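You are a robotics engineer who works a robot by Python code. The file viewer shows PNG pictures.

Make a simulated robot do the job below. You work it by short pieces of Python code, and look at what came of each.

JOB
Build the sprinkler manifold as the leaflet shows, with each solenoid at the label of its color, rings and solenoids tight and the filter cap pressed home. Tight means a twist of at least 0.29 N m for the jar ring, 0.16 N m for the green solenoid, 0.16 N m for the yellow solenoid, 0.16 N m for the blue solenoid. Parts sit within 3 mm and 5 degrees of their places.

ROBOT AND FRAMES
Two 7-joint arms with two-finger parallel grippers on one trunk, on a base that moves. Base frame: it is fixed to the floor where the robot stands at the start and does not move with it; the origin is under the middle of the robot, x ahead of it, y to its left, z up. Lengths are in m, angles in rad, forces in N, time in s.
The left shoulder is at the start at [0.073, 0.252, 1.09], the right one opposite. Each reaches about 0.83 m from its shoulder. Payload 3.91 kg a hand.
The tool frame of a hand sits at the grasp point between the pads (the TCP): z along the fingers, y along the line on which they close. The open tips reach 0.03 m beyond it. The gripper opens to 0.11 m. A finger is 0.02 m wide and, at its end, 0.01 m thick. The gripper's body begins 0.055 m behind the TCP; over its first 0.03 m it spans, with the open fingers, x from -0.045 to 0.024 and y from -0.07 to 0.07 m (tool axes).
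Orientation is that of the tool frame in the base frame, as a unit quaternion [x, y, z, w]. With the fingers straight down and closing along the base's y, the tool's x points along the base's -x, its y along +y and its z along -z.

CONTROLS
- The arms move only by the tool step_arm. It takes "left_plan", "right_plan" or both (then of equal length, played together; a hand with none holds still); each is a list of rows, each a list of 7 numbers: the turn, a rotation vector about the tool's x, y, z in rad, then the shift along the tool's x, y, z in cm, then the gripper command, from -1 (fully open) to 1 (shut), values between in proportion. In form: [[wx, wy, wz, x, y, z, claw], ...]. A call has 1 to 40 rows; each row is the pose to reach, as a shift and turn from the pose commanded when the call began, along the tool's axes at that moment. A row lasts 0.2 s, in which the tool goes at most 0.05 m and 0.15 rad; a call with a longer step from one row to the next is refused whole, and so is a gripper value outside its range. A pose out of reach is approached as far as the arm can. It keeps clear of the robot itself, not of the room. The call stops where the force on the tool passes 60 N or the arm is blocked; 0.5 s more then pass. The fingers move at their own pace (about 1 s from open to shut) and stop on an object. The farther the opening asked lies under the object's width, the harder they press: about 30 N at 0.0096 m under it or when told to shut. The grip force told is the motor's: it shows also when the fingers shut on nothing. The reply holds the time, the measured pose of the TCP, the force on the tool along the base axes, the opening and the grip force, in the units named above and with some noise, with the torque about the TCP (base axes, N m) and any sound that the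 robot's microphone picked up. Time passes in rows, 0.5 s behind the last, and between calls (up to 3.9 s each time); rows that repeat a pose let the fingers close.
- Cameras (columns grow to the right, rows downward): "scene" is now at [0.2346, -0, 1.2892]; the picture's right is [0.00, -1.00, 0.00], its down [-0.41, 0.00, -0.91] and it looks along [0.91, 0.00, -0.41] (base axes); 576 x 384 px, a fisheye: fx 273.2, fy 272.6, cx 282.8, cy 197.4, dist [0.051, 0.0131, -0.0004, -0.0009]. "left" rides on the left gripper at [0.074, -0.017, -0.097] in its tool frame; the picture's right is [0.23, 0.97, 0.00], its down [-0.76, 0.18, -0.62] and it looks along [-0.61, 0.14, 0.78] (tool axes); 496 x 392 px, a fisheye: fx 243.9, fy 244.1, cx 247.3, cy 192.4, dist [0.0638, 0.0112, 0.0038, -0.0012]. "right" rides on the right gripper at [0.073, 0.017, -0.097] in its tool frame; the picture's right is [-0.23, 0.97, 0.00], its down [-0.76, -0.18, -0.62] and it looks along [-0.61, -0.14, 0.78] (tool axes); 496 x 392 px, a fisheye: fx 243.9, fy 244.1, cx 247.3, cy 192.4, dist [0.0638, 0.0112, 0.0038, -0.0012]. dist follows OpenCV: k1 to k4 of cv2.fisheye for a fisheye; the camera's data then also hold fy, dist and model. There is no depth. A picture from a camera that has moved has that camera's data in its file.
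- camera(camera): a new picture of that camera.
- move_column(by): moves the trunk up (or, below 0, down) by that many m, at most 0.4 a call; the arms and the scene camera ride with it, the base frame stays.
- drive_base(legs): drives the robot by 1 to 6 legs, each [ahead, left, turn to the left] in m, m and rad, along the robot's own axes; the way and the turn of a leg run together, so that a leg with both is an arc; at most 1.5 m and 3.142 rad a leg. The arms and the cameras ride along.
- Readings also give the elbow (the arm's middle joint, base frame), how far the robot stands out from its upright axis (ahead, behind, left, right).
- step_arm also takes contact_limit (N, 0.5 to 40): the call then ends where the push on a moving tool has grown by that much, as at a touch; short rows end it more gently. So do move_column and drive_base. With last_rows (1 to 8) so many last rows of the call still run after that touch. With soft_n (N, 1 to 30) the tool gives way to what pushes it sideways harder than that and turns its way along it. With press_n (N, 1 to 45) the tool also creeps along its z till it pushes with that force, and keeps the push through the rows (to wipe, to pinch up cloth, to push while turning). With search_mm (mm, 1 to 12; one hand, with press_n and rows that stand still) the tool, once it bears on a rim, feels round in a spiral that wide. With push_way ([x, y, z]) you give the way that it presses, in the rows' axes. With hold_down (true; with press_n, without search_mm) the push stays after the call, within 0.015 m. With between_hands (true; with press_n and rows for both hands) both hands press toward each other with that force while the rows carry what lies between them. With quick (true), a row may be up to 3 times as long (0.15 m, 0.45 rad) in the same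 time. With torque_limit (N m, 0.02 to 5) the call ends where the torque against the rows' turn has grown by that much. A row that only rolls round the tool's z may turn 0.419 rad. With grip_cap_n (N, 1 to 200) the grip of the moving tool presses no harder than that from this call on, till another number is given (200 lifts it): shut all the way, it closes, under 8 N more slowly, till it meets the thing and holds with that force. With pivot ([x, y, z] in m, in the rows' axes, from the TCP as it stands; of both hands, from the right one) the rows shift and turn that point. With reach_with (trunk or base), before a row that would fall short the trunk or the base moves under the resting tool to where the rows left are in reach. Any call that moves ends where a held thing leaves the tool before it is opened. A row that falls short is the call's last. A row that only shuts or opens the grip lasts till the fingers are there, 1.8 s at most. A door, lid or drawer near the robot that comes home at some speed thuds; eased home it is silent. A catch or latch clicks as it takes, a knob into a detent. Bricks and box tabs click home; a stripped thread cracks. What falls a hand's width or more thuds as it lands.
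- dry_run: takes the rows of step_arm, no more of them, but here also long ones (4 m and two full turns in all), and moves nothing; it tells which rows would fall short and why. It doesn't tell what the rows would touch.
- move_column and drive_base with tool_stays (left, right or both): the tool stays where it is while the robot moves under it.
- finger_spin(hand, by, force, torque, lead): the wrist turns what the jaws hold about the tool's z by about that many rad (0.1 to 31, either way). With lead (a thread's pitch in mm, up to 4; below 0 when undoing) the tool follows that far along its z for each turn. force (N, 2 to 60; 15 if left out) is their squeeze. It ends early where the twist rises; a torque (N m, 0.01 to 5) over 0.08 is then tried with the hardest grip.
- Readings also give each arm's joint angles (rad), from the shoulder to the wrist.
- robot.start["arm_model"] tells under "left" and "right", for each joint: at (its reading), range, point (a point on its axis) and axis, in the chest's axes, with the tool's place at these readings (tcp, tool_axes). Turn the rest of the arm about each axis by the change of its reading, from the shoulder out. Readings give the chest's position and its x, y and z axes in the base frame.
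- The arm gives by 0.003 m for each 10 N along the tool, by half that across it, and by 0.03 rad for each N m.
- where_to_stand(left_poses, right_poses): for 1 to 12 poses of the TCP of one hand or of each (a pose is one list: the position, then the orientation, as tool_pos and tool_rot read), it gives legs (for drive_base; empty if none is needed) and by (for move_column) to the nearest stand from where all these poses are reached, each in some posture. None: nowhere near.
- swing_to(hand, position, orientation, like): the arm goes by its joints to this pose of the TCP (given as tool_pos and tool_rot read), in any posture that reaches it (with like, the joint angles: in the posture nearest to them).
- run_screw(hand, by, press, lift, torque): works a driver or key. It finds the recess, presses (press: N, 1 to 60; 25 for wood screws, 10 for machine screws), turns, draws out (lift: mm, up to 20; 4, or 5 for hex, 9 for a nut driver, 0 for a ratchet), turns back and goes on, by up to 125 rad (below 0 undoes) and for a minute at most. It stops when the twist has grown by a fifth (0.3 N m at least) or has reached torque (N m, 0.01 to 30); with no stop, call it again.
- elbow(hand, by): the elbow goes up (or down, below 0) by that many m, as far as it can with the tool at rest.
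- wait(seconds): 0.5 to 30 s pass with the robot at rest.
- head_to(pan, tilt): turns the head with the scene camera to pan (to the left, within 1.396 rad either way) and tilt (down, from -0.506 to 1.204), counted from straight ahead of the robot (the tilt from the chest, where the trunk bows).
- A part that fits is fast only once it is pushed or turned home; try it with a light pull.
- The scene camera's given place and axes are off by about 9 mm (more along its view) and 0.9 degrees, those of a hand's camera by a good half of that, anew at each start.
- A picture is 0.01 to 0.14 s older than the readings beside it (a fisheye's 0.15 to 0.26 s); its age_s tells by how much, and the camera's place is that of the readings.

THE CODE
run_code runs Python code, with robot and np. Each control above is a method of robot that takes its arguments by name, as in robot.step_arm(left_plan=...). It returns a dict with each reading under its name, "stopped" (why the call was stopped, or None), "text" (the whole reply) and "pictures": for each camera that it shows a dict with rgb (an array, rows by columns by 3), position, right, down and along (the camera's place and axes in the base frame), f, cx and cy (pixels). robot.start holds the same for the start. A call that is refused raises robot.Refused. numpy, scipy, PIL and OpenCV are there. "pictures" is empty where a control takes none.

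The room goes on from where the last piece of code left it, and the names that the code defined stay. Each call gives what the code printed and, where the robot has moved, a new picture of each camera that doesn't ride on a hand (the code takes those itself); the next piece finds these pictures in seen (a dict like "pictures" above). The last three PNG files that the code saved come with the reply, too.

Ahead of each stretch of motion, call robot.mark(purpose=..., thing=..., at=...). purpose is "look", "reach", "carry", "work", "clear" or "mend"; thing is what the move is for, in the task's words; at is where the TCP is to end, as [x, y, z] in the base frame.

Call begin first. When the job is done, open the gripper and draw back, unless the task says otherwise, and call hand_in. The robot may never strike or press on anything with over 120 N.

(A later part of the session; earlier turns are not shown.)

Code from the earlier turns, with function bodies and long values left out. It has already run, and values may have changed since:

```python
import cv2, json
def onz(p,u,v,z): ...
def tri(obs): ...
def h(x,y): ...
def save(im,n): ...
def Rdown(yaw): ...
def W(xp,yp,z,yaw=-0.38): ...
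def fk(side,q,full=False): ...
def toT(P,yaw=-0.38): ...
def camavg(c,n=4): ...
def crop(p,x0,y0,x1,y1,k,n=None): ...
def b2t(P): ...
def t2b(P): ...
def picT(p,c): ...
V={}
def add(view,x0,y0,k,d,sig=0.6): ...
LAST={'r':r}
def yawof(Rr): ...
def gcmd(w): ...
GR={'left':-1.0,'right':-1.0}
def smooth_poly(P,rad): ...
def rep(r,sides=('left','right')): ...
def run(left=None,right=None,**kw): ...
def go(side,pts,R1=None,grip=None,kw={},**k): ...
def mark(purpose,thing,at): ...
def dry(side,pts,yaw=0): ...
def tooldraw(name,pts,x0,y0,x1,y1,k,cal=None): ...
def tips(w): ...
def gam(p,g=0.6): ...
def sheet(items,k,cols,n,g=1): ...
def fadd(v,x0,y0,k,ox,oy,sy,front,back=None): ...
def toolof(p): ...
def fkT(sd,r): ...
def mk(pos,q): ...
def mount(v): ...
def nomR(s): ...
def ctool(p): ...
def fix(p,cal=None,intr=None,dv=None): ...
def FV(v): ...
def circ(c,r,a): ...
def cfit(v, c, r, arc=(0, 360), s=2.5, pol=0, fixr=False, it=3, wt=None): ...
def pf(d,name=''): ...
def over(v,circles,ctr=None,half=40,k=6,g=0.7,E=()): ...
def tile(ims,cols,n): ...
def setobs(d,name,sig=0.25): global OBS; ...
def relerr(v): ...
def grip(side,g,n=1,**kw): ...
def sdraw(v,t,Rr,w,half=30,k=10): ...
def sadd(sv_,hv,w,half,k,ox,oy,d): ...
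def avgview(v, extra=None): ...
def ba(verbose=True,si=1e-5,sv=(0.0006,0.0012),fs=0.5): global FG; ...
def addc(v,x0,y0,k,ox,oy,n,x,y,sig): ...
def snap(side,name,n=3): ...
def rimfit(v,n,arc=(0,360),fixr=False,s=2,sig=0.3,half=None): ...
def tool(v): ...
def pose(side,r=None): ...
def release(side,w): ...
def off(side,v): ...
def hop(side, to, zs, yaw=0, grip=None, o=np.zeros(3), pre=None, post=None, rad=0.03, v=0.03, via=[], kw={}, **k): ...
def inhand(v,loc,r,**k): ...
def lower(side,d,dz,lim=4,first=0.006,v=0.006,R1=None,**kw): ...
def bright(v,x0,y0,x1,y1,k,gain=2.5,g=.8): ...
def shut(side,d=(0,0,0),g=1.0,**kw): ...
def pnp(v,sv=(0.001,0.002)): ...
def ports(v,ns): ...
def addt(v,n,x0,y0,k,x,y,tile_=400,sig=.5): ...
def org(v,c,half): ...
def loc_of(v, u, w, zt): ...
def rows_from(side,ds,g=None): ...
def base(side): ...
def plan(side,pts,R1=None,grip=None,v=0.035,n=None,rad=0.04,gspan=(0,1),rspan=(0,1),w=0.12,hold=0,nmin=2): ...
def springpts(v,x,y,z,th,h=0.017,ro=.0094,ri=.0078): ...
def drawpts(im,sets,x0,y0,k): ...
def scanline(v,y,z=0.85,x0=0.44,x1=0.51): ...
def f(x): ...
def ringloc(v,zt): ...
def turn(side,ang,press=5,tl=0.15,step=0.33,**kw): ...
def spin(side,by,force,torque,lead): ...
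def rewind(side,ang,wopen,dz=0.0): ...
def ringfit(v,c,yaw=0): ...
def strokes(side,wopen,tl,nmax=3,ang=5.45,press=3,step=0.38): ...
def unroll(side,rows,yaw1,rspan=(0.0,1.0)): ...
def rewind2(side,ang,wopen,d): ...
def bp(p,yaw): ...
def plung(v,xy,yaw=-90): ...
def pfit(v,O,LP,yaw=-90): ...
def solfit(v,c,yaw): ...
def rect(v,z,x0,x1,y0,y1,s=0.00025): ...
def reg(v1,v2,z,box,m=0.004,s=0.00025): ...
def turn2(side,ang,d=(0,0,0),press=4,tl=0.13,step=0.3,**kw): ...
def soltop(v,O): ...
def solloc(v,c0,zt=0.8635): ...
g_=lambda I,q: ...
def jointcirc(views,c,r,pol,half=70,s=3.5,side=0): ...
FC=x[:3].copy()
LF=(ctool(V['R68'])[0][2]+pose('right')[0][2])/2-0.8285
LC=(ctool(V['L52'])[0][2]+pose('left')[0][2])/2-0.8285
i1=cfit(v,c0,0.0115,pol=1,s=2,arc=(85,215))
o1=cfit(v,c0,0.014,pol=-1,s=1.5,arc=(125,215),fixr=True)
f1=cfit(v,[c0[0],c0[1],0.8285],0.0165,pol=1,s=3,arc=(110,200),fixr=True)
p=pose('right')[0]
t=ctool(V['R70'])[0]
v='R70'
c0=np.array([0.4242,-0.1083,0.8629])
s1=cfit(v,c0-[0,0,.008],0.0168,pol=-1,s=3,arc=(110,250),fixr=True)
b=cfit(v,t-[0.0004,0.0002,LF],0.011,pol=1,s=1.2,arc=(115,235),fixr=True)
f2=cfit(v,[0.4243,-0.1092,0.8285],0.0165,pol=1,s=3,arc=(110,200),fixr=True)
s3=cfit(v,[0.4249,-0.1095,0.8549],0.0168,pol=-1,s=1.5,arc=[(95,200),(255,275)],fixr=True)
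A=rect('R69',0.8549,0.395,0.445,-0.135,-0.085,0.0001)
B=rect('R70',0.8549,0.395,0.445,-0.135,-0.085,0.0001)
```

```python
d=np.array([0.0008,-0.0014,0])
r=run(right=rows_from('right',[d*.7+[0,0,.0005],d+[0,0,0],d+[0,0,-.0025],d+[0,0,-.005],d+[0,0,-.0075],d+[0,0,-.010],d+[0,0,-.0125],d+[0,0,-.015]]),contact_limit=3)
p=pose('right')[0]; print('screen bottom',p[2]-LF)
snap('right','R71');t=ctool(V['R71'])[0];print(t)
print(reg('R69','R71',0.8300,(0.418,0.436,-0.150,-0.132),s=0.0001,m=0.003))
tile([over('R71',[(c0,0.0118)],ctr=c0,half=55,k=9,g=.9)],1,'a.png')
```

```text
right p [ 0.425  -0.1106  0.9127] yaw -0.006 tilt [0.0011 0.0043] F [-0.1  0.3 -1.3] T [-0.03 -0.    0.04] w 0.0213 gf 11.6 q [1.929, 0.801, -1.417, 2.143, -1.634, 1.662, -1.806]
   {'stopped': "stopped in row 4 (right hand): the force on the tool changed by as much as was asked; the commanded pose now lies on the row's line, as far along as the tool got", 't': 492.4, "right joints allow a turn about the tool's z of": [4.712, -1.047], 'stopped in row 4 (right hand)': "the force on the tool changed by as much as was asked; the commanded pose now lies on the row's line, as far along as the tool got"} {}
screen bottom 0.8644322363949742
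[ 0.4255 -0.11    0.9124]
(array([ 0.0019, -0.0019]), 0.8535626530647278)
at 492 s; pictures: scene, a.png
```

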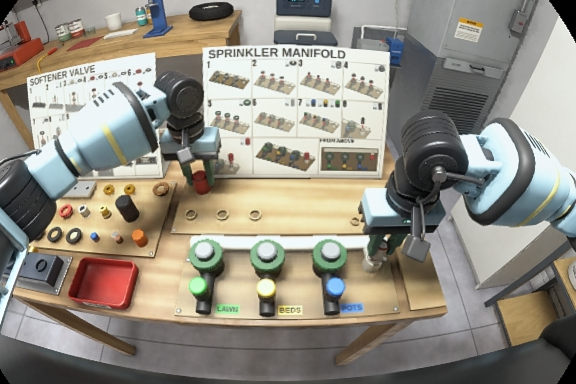

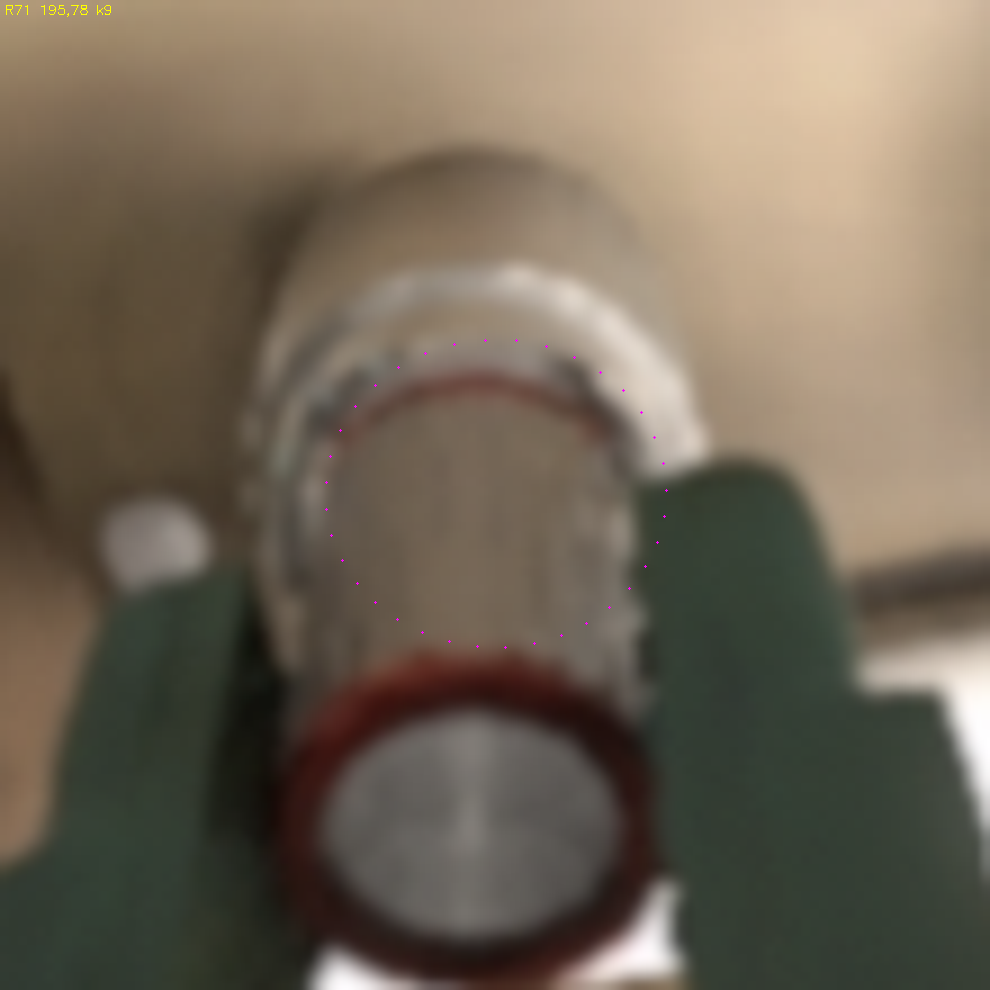

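```python
v='R71';t,Rr=tool(v)
f3=cfit(v,[0.4255,-0.1097,0.8285],0.0165,pol=1,s=3,arc=(110,200),fixr=True);pf(f3,'foot');print('moved',f3['c']-f1['c'])
s3=cfit(v,[0.4262,-0.1102,0.8549],0.0168,pol=-1,s=1.5,arc=[(95,200),(255,275)],fixr=True);pf(s3,'shoulder')
b=cfit(v,t-[0.0004,0.0002,LF],0.011,pol=-1,s=1.5,arc=(125,225),fixr=True,wt=[1,-.5,-.5]);pf(b,'screen bottom')
b0=cfit('R69',tool('R69')[0]-[0.0004,0.0002,LF],0.011,pol=-1,s=1.5,arc=(125,225),fixr=True,wt=[1,-.5,-.5]);pf(b0,'screen bottom R69');print(b0['c']-tool('R69')[0],b['c']-t)
for vv in('R69','R70','R71'):
    a=V[vv]['rgb'].astype(float)[105:135,245:250].mean(1);print(vv,np.round(a[:,0]-a[:,1]).astype(int).tolist());print('   ',np.round(a.mean(1)).astype(int).tolist())
```

```text
foot R71 c [ 0.4254 -0.1098  0.8285] r 16.50 rms 0.14 n 17/18
moved [ 0.0019 -0.002   0.    ]
shoulder R71 c [ 0.4262 -0.1104  0.8549] r 16.80 rms 0.32 n 21/25
screen bottom R71 c [ 0.4245 -0.1105  0.8641] r 11.00 rms 0.34 n 17/20
screen bottom R69 R69 c [ 0.4243 -0.1098  0.8847] r 11.00 rms 0.39 n 16/20
[-0.0009 -0.0006 -0.0483] [-0.001  -0.0005 -0.0483]
R69 [7, 8, 8, 8, 8, 9, 9, 9, 10, 10, 10, 10, 11, 15, 21, 27, 27, 22, 18, 16, 15, 15, 15, 15, 15, 15, 15, 14, 14, 14]
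    [213, 179, 160, 158, 159, 162, 167, 173, 178, 179, 177, 177, 177, 168, 139, 100, 86, 95, 100, 100, 98, 98, 97, 96, 95, 95, 96, 98, 98, 97]
R70 [20, 19, 17, 15, 12, 11, 12, 14, 15, 15, 13, 12, 12, 18, 26, 31, 29, 23, 18, 17, 17, 17, 17, 16, 16, 15, 16, 15, 16, 15]
    [117, 120, 131, 144, 147, 144, 140, 134, 131, 131, 134, 133, 124, 110, 89, 74, 79, 90, 96, 97, 98, 98, 98, 99, 98, 98, 98, 98, 97, 97]
R71 [21, 19, 15, 12, 10, 12, 15, 17, 19, 17, 16, 14, 14, 18, 27, 33, 31, 25, 19, 16, 15, 15, 15, 15, 15, 16, 16, 15, 14, 15]
    [110, 113, 124, 138, 145, 141, 131, 125, 123, 125, 125, 122, 117, 107, 89, 73, 78, 87, 91, 92, 92, 93, 93, 93, 93, 93, 93, 93, 93, 93]
at 492 s; pictures: none, as the robot has not moved
```

```python
d=np.array([0.0013,0.0,0])
r=run(right=rows_from('right',[d*.7+[0,0,.0005],d+[0,0,0],d+[0,0,-.0025],d+[0,0,-.005],d+[0,0,-.0075],d+[0,0,-.010],d+[0,0,-.0125],d+[0,0,-.015]]),contact_limit=3)
p=pose('right')[0]; print('screen bottom',p[2]-LF)
snap('right','R72');t=ctool(V['R72'])[0];print(t)
f3=cfit('R72',[0.4255,-0.1097,0.8285],0.0165,pol=1,s=3,arc=(110,200),fixr=True);print('housing-screen',f3['c']-f1['c']+[0.4243,-0.1083,0]-(t*[1,1,0]-[.0005,.0003,0]))
tile([over('R72',[(c0,0.0118)],ctr=c0,half=55,k=9,g=.9)],1,'a.png')
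```

```text
right p [ 0.4264 -0.1091  0.9053] yaw -0.006 tilt [0.0011 0.0043] F [ 0.9 -0.7  0.8] T [-0.04  0.   -0.04] w 0.0213 gf 11.3 q [1.913, 0.798, -1.424, 2.138, -1.653, 1.651, -1.81]
   {'stopped': "stopped in row 7 (right hand): the force on the tool changed by as much as was asked; the commanded pose now lies on the row's line, as far along as the tool got", 't': 494.3, "right joints allow a turn about the tool's z of": [4.887, -1.047], 'stopped in row 7 (right hand)': "the force on the tool changed by as much as was asked; the commanded pose now lies on the row's line, as far along as the tool got"} {}
screen bottom 0.8570322363949743
[ 0.4267 -0.1091  0.9048]
housing-screen [-0.0001 -0.0004  0.    ]
at 494 s; pictures: scene, a.png
```

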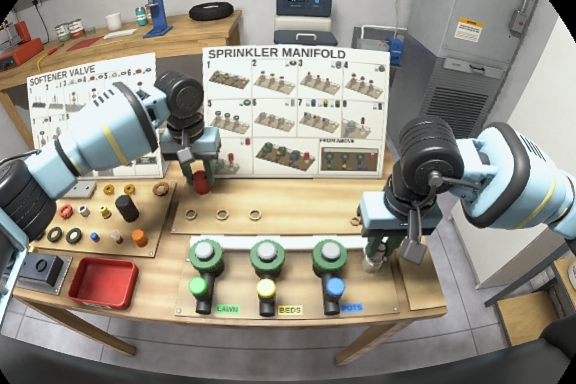

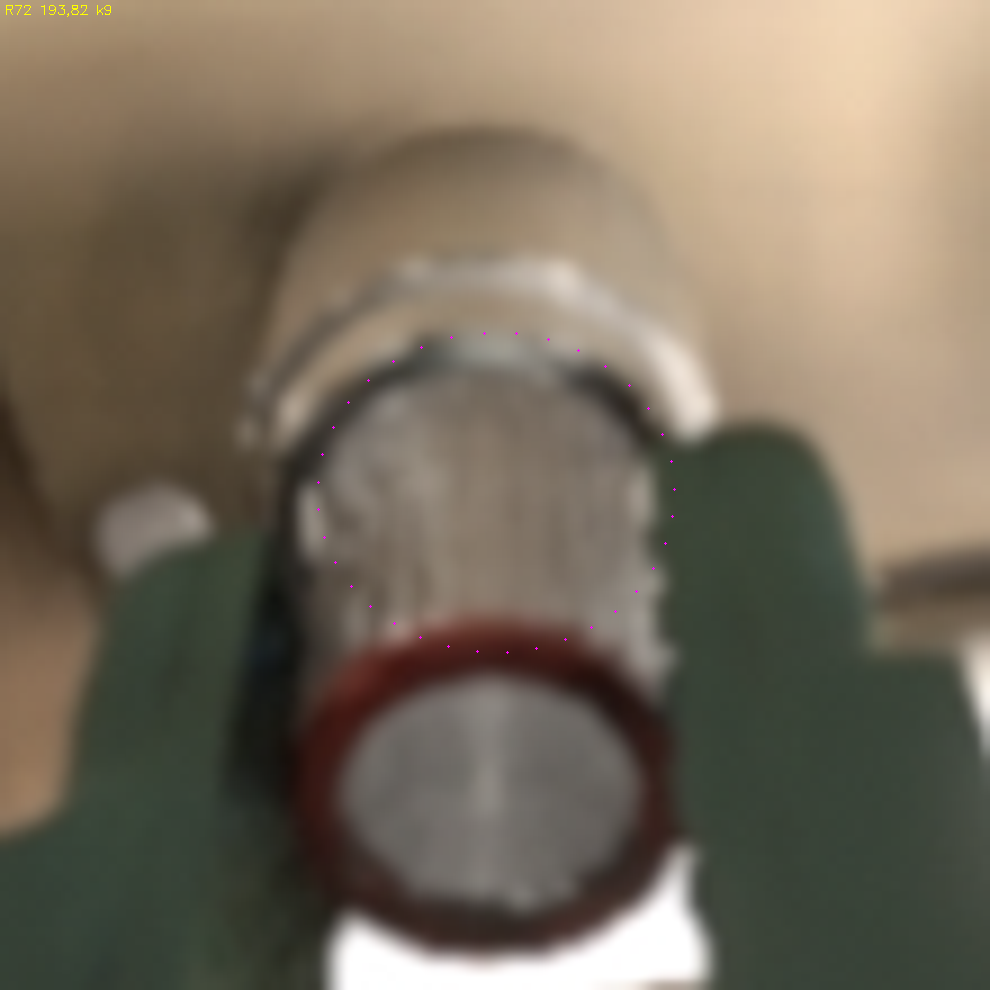

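```python
g0=GR['right'];GR['right']=gcmd(0.036)
p0=pose('right')[0];n=20
rr=plan('right',[[p0[0],p0[1],0.945],[0.43,-0.20,0.965],[0.44,-0.32,0.975]],0,gcmd(0.06),n=13,rad=.02,gspan=(.3,1))
GR['right']=g0
rr=[[0,0,0,0,0,0,gcmd(0.036)]]+rr+[rr[-1]]*(n-13)
p1=pose('left')[0]
ll=plan('left',[[p1[0],p1[1],0.962],[0.4262,-0.1095,0.962],[0.4262,-0.1095,0.955]],0,n=n,rad=.04)
ll=[[0,0,0,0,0,0,1.0]]+ll
txt=robot.dry_run(left_plan=ll,right_plan=rr)['text'];print(txt)
if 'every row' in txt:
    mark('carry','filter cap',[0.4262,-0.1095,0.904])
    r=run(left=ll,right=rr,grip_cap_n=200)
    snap('left','L53');snap('right','R73');snap('scene','S17');t=ctool(V['L53'])[0];print(t)
    F0=np.array([0.4259,-0.1097,0.8629])
    tile([over('L53',[(F0,0.0143),(F0-[0,0,.008],0.0168),(F0*[1,1,0]+[0,0,.8285],0.0165),(t-[0,0,LC],0.0182)],ctr=t-[0,0,LC+.01],half=70,k=7,g=.8)],1,'a.png')
```

```text
left hand would fall short: row 19, 20, 21 (row 19: the arm would meet the robot's body; short by 0.008 m and 0.0 rad; no clear posture reaches the last pose from here; it does with the base 0.0 m ahead and -0.1 to the left; with reach_with the robot looks for a place from which the rows are in reach)
at 494 s; pictures: scene
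```

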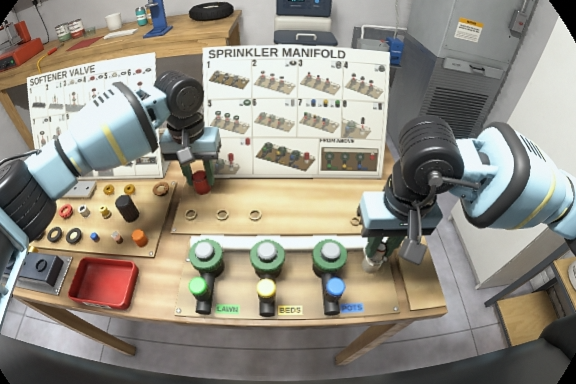

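```python
g0=GR['right'];GR['right']=gcmd(0.036)
p0=pose('right')[0];n=17
rr=plan('right',[[p0[0],p0[1],0.945],[0.43,-0.17,0.965],[0.44,-0.25,0.975]],0,gcmd(0.06),n=11,rad=.02,gspan=(.3,1))
GR['right']=g0
rr=[[0,0,0,0,0,0,gcmd(0.036)]]+rr+[rr[-1]]*(n-11)
ll=plan('left',[[p1[0],p1[1],0.959],[0.4262,-0.0385,0.959]],0,n=n,rad=.04)
ll=[[0,0,0,0,0,0,1.0]]+ll
txt=robot.dry_run(left_plan=ll,right_plan=rr)['text'];print(txt)
if 'every row' in txt:
    mark('carry','filter cap',[0.4262,-0.1095,0.904])
    r=run(left=ll,right=rr,grip_cap_n=200)
    if not r['stopped']:
        r=robot.drive_base(legs=[[0.0,-0.07,0.0]]);LAST['r']=r;rep(r)
        snap('left','L53');snap('scene','S17');t=ctool(V['L53'])[0];print(t)
        F0=np.array([0.4259,-0.1097,0.8629])
        tile([over('L53',[(F0,0.0143),(F0-[0,0,.008],0.0168),(F0*[1,1,0]+[0,0,.8285],0.0165),(t-[0,0,LC],0.0182)],ctr=t-[0,0,LC+.01],half=70,k=7,g=.8)],1,'a.png')
```

```text
every row is in reach
left p [ 0.4278 -0.0393  0.9593] yaw -0.001 tilt [-0.0035 -0.0028] F [ 0.1 -0.3  0. ] T [ 0.03 -0.03 -0.03] w 0.0349 gf 28.6 q [2.005, -0.086, -1.37, 1.511, 1.487, -1.77, 1.583]
right p [ 0.4402 -0.2492  0.9741] yaw 0.003 tilt [ 0.0004 -0.002 ] F [-0.3 -0.5 -0.4] T [ 0.01  0.04 -0.01] w 0.0595 gf 0.1 q [2.004, 1.143, -1.3, 2.073, -1.503, 1.761, -2.211]
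   {'stopped': None, 't': 498.5, "left joints allow a turn about the tool's z of": [4.538, -1.396], "right joints allow a turn about the tool's z of": [5.236, -0.698]} {}
left p [ 0.4266 -0.1099  0.9594] yaw -0.001 tilt [-0.0035 -0.0028] F [-0.6  0.3 -0.1] T [-0.01  0.    0.02] w 0.0349 gf 28.3 q [2.005, -0.087, -1.37, 1.511, 1.487, -1.77, 1.583]
right p [ 0.4406 -0.3194  0.9749] yaw 0.003 tilt [ 0.0004 -0.002 ] F [ 1.3 -0.8 -0.2] T [ 0.04  0.03 -0.02] w 0.0595 gf 0.1 q [2.004, 1.143, -1.3, 2.073, -1.503, 1.761, -2.211]
   {'stopped': None, 't': 500.1} {}
[ 0.4268 -0.1099  0.9598]
at 500 s; pictures: scene, a.png
```

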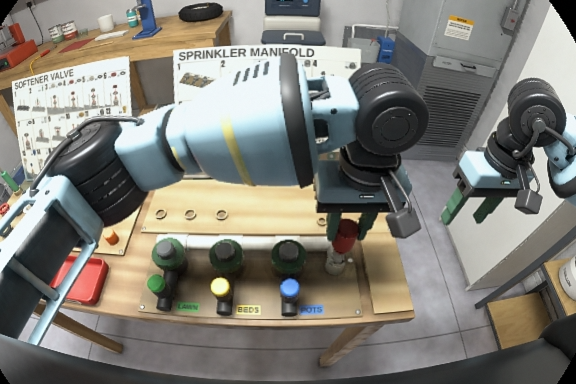

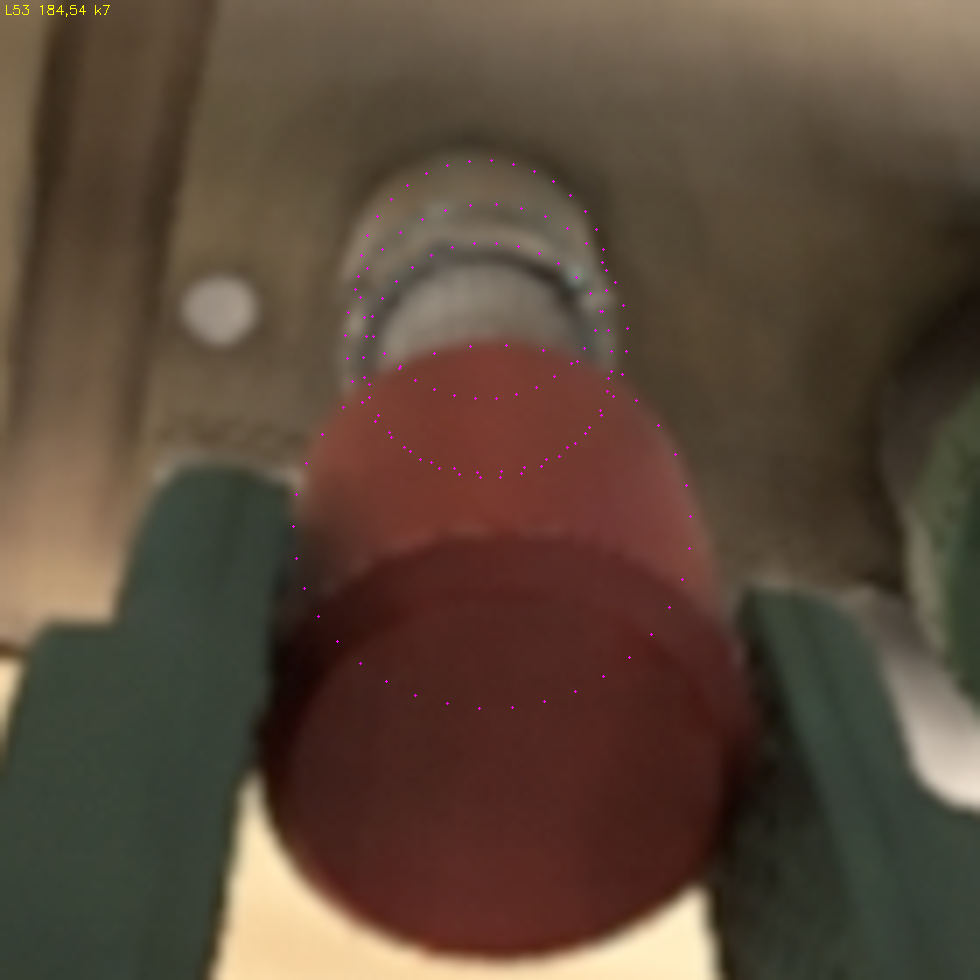

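```python
snap('left','L54');snap('right','R74')
def capfit(v):
    t,Rr=tool(v);print(t,Rr.apply([0,0,1]))
    f=cfit(v,[0.4255,-0.1105,0.8285],0.0165,pol=-1,s=3,arc=(140,255),fixr=True);pf(f,'foot')
    f_=cfit(v,f['c'],0.0165,pol=-1,s=2,arc=(110,265));pf(f_,'foot free')
    b=cfit(v,t-[0.0004,0,LC],0.0182,pol=-1,s=2.5,arc=(115,250),fixr=True,wt=[1,-.5,-.5]);pf(b,'cap bottom');print('in hand',Rr.inv().apply(b['c']-t))
    return f,b
f,b=capfit('L53');f,b=capfit('L54')
s=cfit('L54',[f['c'][0],f['c'][1],0.8549],0.0168,pol=-1,s=2,arc=[(85,125),(240,285)],fixr=True);pf(s,'shoulder')
tile([over('L54',[(f['c'],0.0165),(f['c']+[0,0,.0264],0.0168),(f['c']+[0,0,.0344],0.014),(f['c']+[0,0,.0344],0.0113),(b['c'],0.0182)],ctr=f['c']+[0,0,.035],half=40,k=12,g=.6,E=[f['E'],b['E'],s['E']])],1,'a.png')
crop(gam(V['R74'],.7),248,0,496,250,4,'b.png')
```

```text
[ 0.4268 -0.1099  0.9598] [-0.0045 -0.0037 -1.    ]
foot L53 c [ 0.4254 -0.1115  0.8285] r 16.50 rms 0.15 n 23/23
foot free L53 c [ 0.4254 -0.1114  0.8285] r 16.53 rms 0.25 n 31/31
cap bottom L53 c [ 0.4265 -0.1102  0.9102] r 18.20 rms 0.28 n 23/27
in hand [ 0.0001 -0.0001  0.0496]
[ 0.4268 -0.1099  0.9598] [-0.0045 -0.0037 -1.    ]
foot L54 c [ 0.4254 -0.1114  0.8285] r 16.50 rms 0.16 n 22/23
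foot free L54 c [ 0.4254 -0.1113  0.8285] r 16.52 rms 0.17 n 30/31
cap bottom L54 c [ 0.4264 -0.1101  0.9102] r 18.20 rms 0.18 n 26/27
in hand [0.0002 0.     0.0496]
shoulder L54 c [ 0.4236 -0.1119  0.8549] r 16.80 rms 0.30 n 9/17
at 500 s; pictures: a.png, b.png
```

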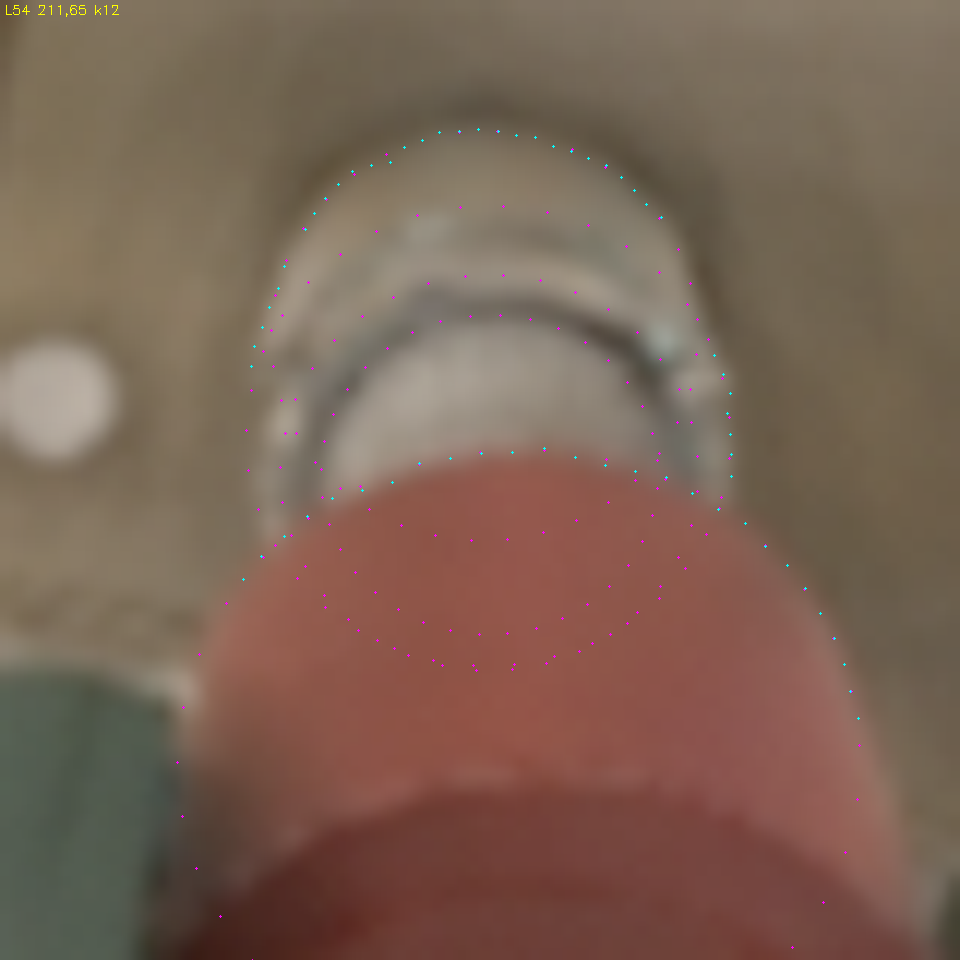

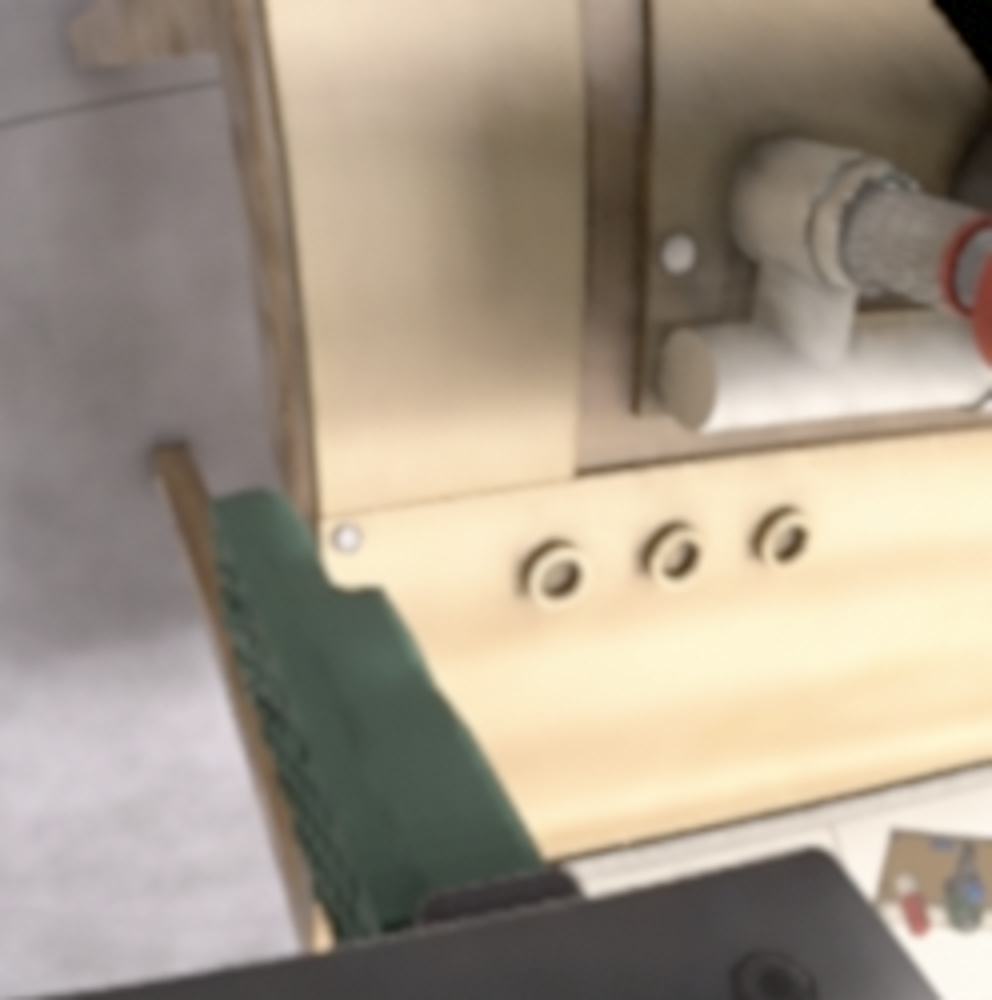

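```python
r=lower('left',(-0.0006,-0.0012),0.056,lim=3,first=0.012,v=0.008,R1=0)
p=pose('left')[0]; print('cap bottom',p[2]-LC)
snap('left','L55');snap('right','R75')
f,b=capfit('L55')
tile([over('L55',[(f['c'],0.0165),(f['c']+[0,0,.0264],0.0168),(b['c'],0.0182)],ctr=f['c']+[0,0,.03],half=50,k=9,g=.6,E=[f['E'],b['E']]),np.array(crop(gam(V['R75'],.7),406,10,496,110,9))],2,'a.png')
```

```text
left p [ 0.4278 -0.1103  0.9144] yaw -0.001 tilt [-0.0035 -0.0028] F [-0.2  0.   0. ] T [ 0.03 -0.05 -0.01] w 0.0349 gf 28.6 q [1.974, -0.075, -1.475, 1.517, 1.464, -1.665, 1.581]
   {'stopped': "stopped in row 9 (left hand): the force on the tool changed by as much as was asked; the commanded pose now lies on the row's line, as far along as the tool got", 't': 503.0, "left joints allow a turn about the tool's z of": [4.538, -1.396], 'stopped in row 9 (left hand)': "the force on the tool changed by as much as was asked; the commanded pose now lies on the row's line, as far along as the tool got"} {}
cap bottom 0.8647922021867914
[ 0.4268 -0.1104  0.9146] [-0.005  -0.0031 -1.    ]
foot L55 c [ 0.4255 -0.1094  0.8285] r 16.50 rms 0.31 n 23/23
foot free L55 c [ 0.4252 -0.1094  0.8285] r 16.27 rms 0.14 n 28/31
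cap bottom L55 c [ 0.4265 -0.1105  0.865 ] r 18.20 rms 0.16 n 24/27
in hand [ 0.0001 -0.      0.0496]
at 503 s; pictures: scene, a.png
```

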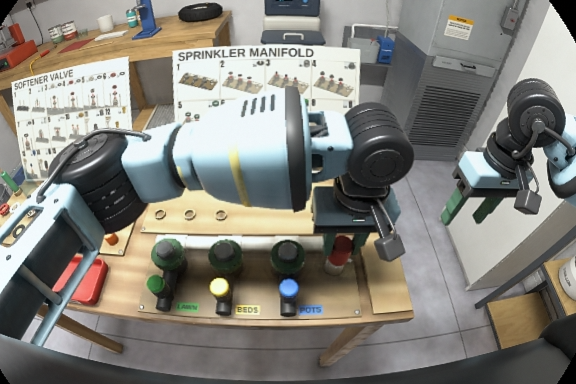

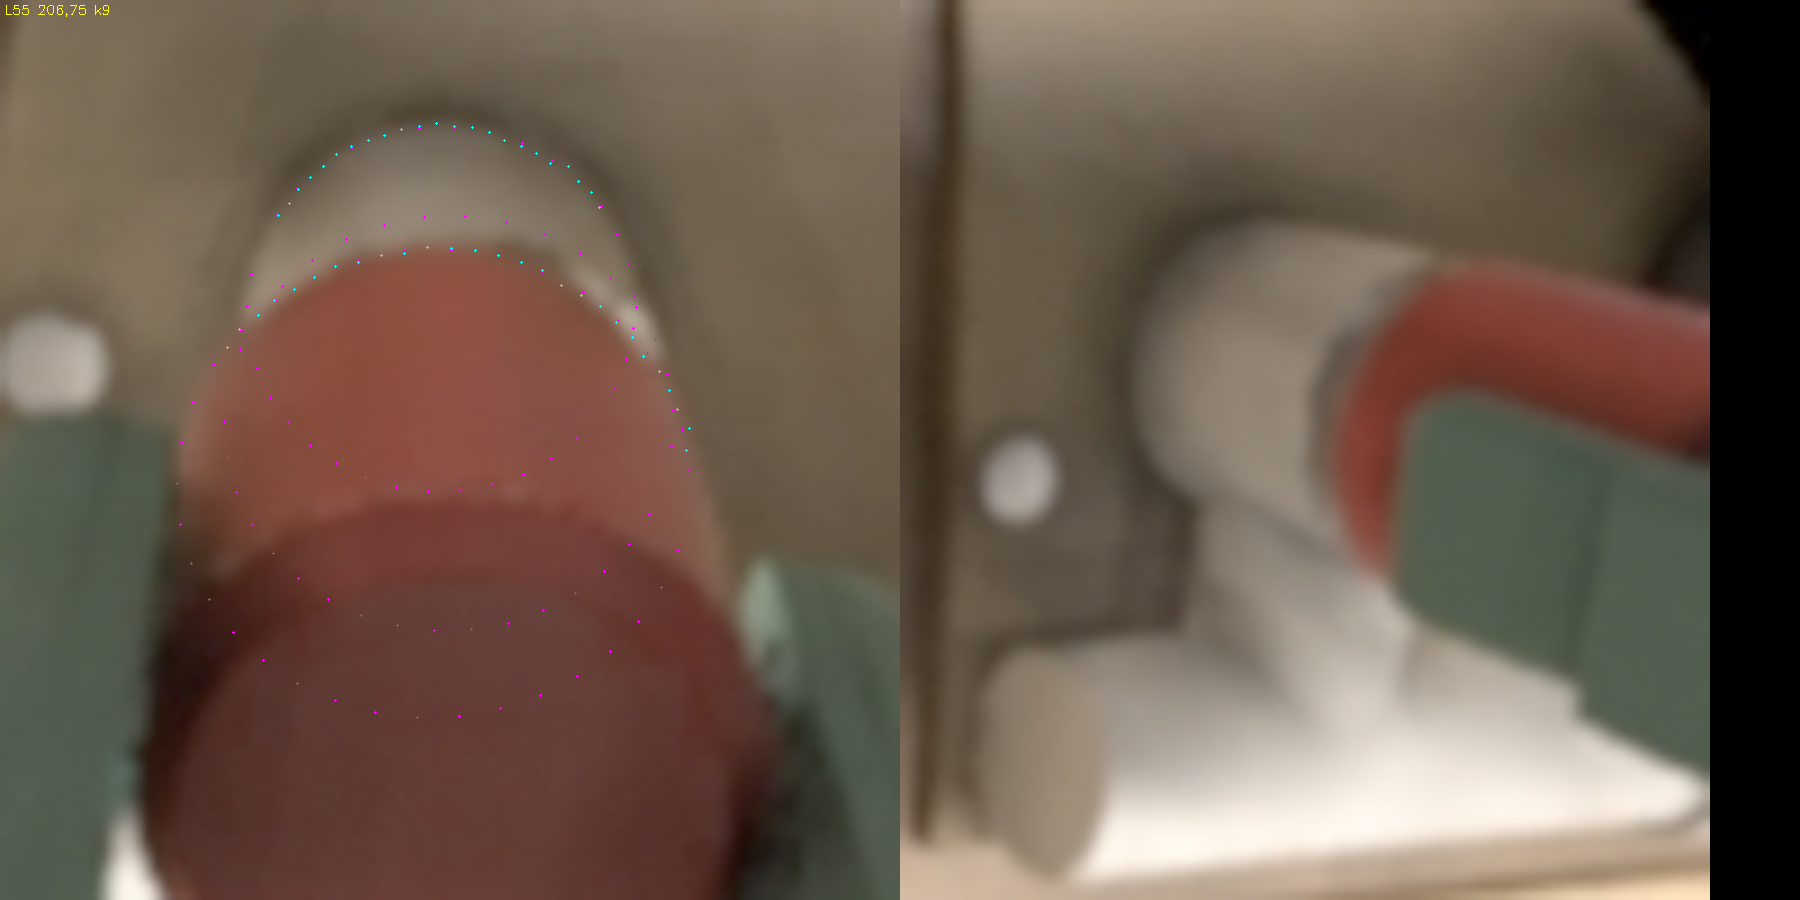

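```python
d=np.array([-0.0008,0.0011,0])
r=run(left=rows_from('left',[d*.7+[0,0,.0005],d+[0,0,0],d+[0,0,-.0025],d+[0,0,-.005],d+[0,0,-.0075],d+[0,0,-.010]]),contact_limit=4)
p=pose('left')[0]; print('cap bottom',p[2]-LC)
snap('left','L56');snap('right','R76')
f,b=capfit('L56')
tile([over('L56',[(f['c'],0.0165),(f['c']+[0,0,.0264],0.0168),(b['c'],0.0182)],ctr=f['c']+[0,0,.03],half=50,k=9,g=.6,E=[f['E'],b['E']]),np.array(crop(gam(V['R76'],.7),406,10,496,110,9))],2,'a.png')
```

```text
left p [ 0.4275 -0.1104  0.9069] yaw -0.001 tilt [-0.0035 -0.0028] F [ 0.6  0.6 -0.2] T [ 0.04 -0.01  0.  ] w 0.0349 gf 29.0 q [1.96, -0.072, -1.484, 1.518, 1.452, -1.656, 1.58]
   {'stopped': "stopped in row 6 (left hand): the force on the tool changed by as much as was asked; the commanded pose now lies on the row's line, as far along as the tool got", 't': 505.0, "left joints allow a turn about the tool's z of": [4.538, -1.396], 'stopped in row 6 (left hand)': "the force on the tool changed by as much as was asked; the commanded pose now lies on the row's line, as far along as the tool got"} {}
cap bottom 0.8572922021867915
[ 0.4275 -0.1095  0.9066] [-0.0037 -0.0043 -1.    ]
foot L56 c [ 0.4261 -0.1093  0.8285] r 16.50 rms 0.15 n 23/23
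foot free L56 c [ 0.4258 -0.1094  0.8285] r 16.21 rms 0.11 n 30/31
cap bottom L56 c [ 0.4273 -0.1097  0.857 ] r 18.20 rms 0.15 n 27/27
in hand [0.     0.0001 0.0496]
at 505 s; pictures: scene, a.png
```

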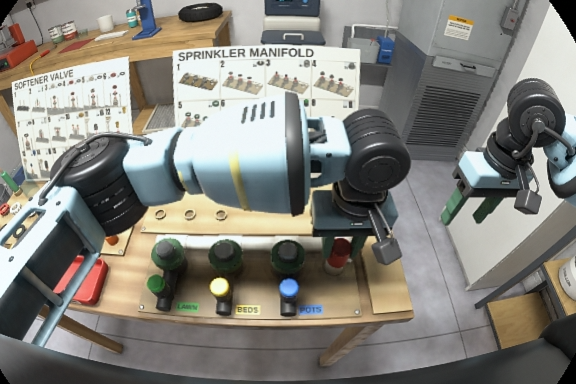

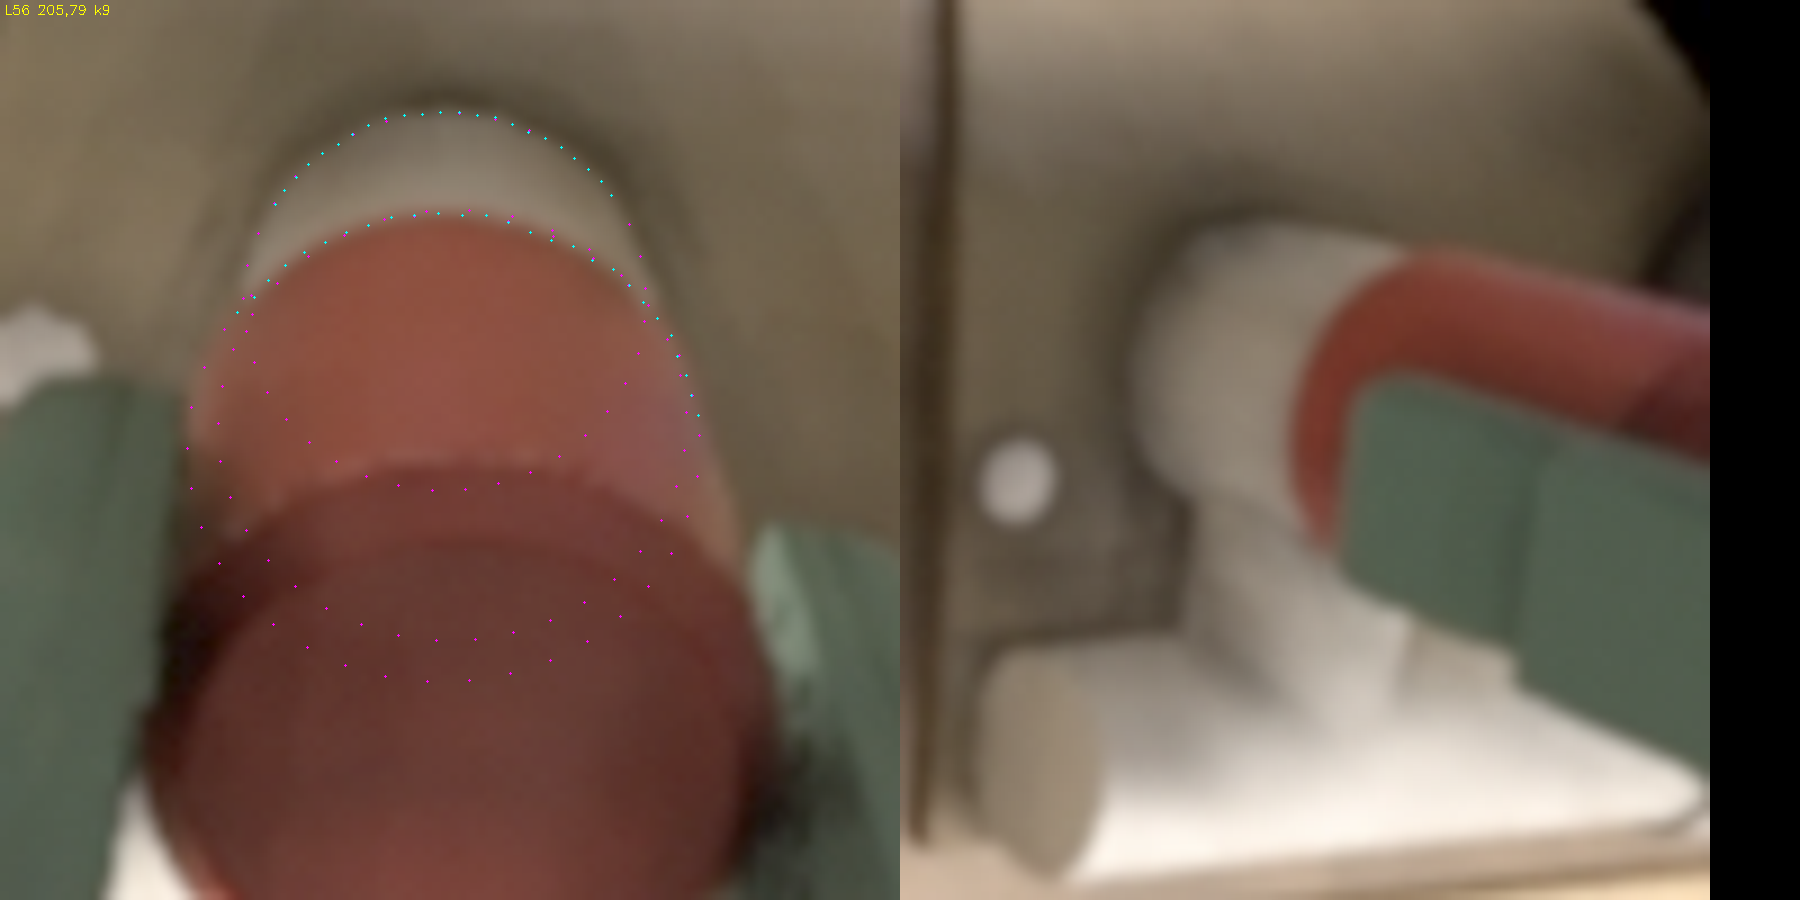

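```python
mark('work','filter cap',[0.4272,-0.11,0.904])
r=run(left=[[0,0,0,0,0,0,1.0]]*6,press_n=25)
print(r['text'])
p=pose('left')[0]; print('cap bottom',p[2]-LC)
snap('left','L57');snap('right','R77')
f,b=capfit('L57')
tile([np.array(crop(gam(V[v],.7),416,20,496,100,10)) for v in('R76','R77')],2,'a.png')
```

```text
left p [ 0.4267 -0.1099  0.9036] yaw 0.001 tilt [-0.0007 -0.0063] F [ 0.4  2.6 22.3] T [0.11 0.01 0.08] w 0.0353 gf 28.9 q [1.953, -0.073, -1.487, 1.515, 1.442, -1.653, 1.58]
   {'stopped': None, 't': 506.4, "left joints allow a turn about the tool's z of": [4.538, -1.571], 'heard': 'snap'} {'left_mean force': [0.68, 1.66, 18.06], 'right_mean force': [-0.23, 0.18, -0.17]}
t: 506.4
left_tool_pos: [0.6286, -0.1145, 0.9036]
left_tool_rot: [0.214, 0.977, -0.003, -0.001]
left_ft_force: [1.4, 2.2, 22.3]
left_mean force: [0.68, 1.66, 18.06]
left_torque: [0.1, -0.04, 0.08]
left_grip_width: 0.0353
left_gripper_force: 28.9
left_joint angles: [1.953, -0.073, -1.487, 1.515, 1.442, -1.653, 1.58]
left_elbow: [0.7327, 0.1759, 1.0692]
right_tool_pos: [0.5535, -0.3103, 0.9745]
right_tool_rot: [0.213, 0.977, -0.001, 0.0]
right_ft_force: [-1.0, -0.4, -0.6]
right_mean force: [-0.23, 0.18, -0.17]
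right_torque: [-0.01, -0.02, 0.06]
right_grip_width: 0.0595
right_gripper_force: 0.2
right_joint angles: [2.0, 1.143, -1.302, 2.073, -1.504, 1.759, -2.211]
right_elbow: [0.2741, -0.4277, 1.1033]
left joints allow a turn about the tool's z of: [4.538, -1.571]
trunk travel left (down, up): [-0.373, 0.141]
robot x, y, heading: [0.2903, 0.1611, -0.431]
stands out: [0.488, 0.301, 0.311, 0.614]
chest position: [0.3367, 0.1406, 1.1184]
chest axes: [[0.7936, -0.3671, -0.4852], [0.4196, 0.9077, -0.0005], [0.4406, -0.2032, 0.8744]]
head pan, tilt: [0.0, 0.852]
heard: snap
cap bottom 0.8539922021867914
[ 0.4269 -0.1098  0.9036] [-0.     -0.0053 -1.    ]
foot L57 c [ 0.4253 -0.1098  0.8285] r 16.50 rms 0.11 n 23/23
foot free L57 c [ 0.4252 -0.1098  0.8285] r 16.44 rms 0.15 n 30/31
cap bottom L57 c [ 0.4273 -0.1096  0.854 ] r 18.20 rms 0.27 n 25/27
in hand [-0.0004  0.0005  0.0496]
at 506 s; pictures: scene, a.png
```

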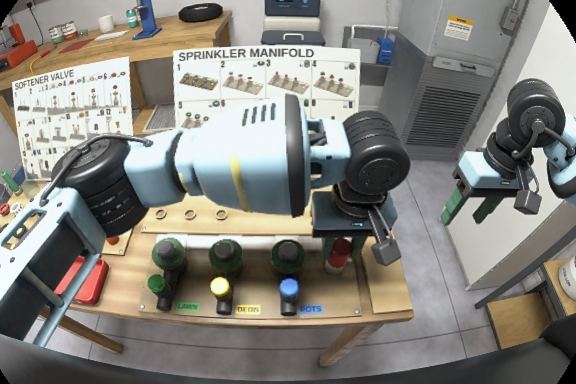

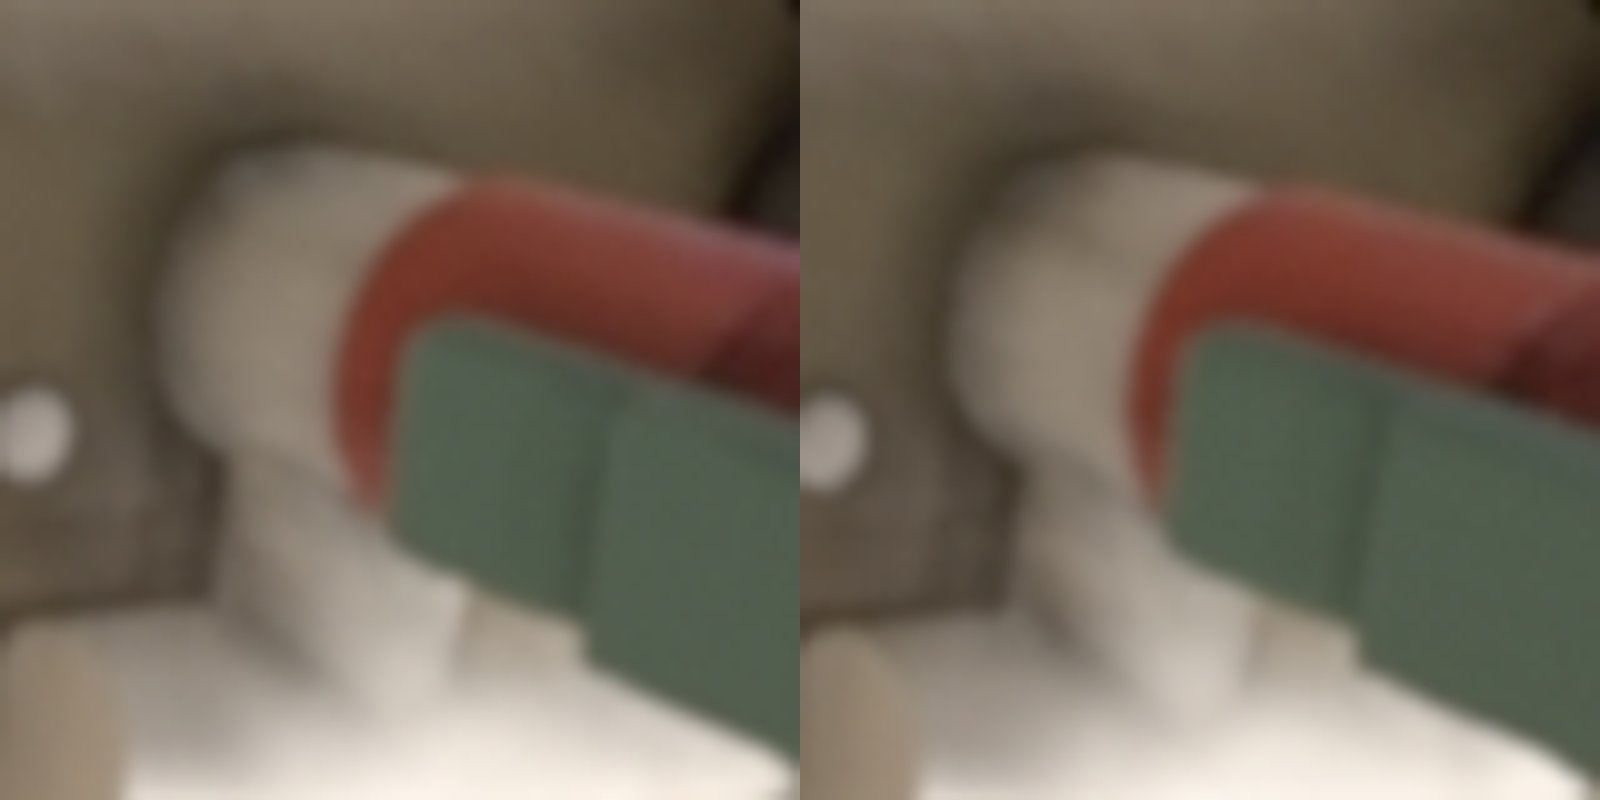

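```python
r=robot.wait(seconds=0.5);LAST['r']=r;rep(r,['left'])
```

```text
left p [ 0.4267 -0.1099  0.9035] yaw 0.001 tilt [ 0.0009 -0.0039] F [-0.2  1.8 21.5] T [ 0.18 -0.01  0.07] w 0.0352 gf 28.2 q [1.955, -0.073, -1.487, 1.515, 1.442, -1.653, 1.58]
   {'stopped': None, 't': 506.9} {'left_mean force': [0.45, 1.63, 21.96], 'right_mean force': [0.1, -0.02, 0.03]}
at 507 s; pictures: scene
```

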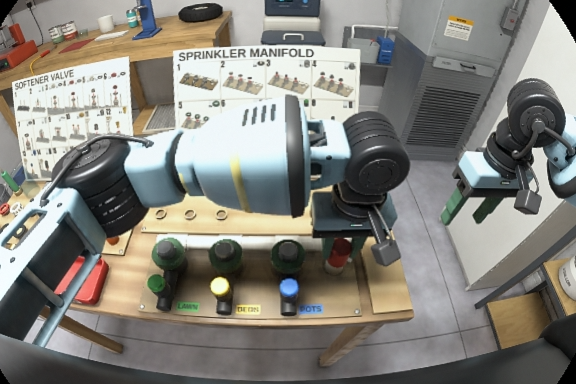

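```python
mark('clear','filter cap',[0.42,0.30,1.0])
g0=GR['left'];GR['left']=gcmd(0.054)
pb=base('left')[0]
ll=plan('left',[[pb[0],pb[1],0.965],[0.42,0.0,0.99],[0.42,0.30,1.0]],0,gcmd(0.06),v=.037,rad=.025,gspan=(.3,1))
GR['left']=g0
up=[0,0,0,0,0,-0.45]
ll=[x for x in ll if x[5]<-0.6]
ll=[up+[1.0],up+[gcmd(0.054)]]+ll
print(robot.dry_run(left_plan=ll)['text'],np.round(ll[2],2))
r=run(left=ll)
snap('scene','S18',5);snap('right','R78');snap('left','L58')
crop(gam(V['S18'],.85),130,190,420,330,6,'a.png')
tile([np.array(crop(gam(V['R78'],.7),396,0,496,120,7)),np.array(crop(gam(V['L58'],.7),0,0,200,240,4))[:840]],2,'b.png')
```

```text
every row is in reach [-0.    0.   -0.   -0.   -0.01 -1.56  0.02]
left p [0.4199 0.3005 0.999 ] yaw -0.001 tilt [0.0002 0.0082] F [-0.   1.  -0.5] T [-0.01  0.    0.  ] w 0.0599 gf 0.1 q [2.149, 1.134, -1.36, 2.145, 1.737, -1.787, 1.028]
   {'stopped': None, 't': 511.6, "left joints allow a turn about the tool's z of": [4.014, -1.92]} {}
at 512 s; pictures: scene, a.png, b.png
```

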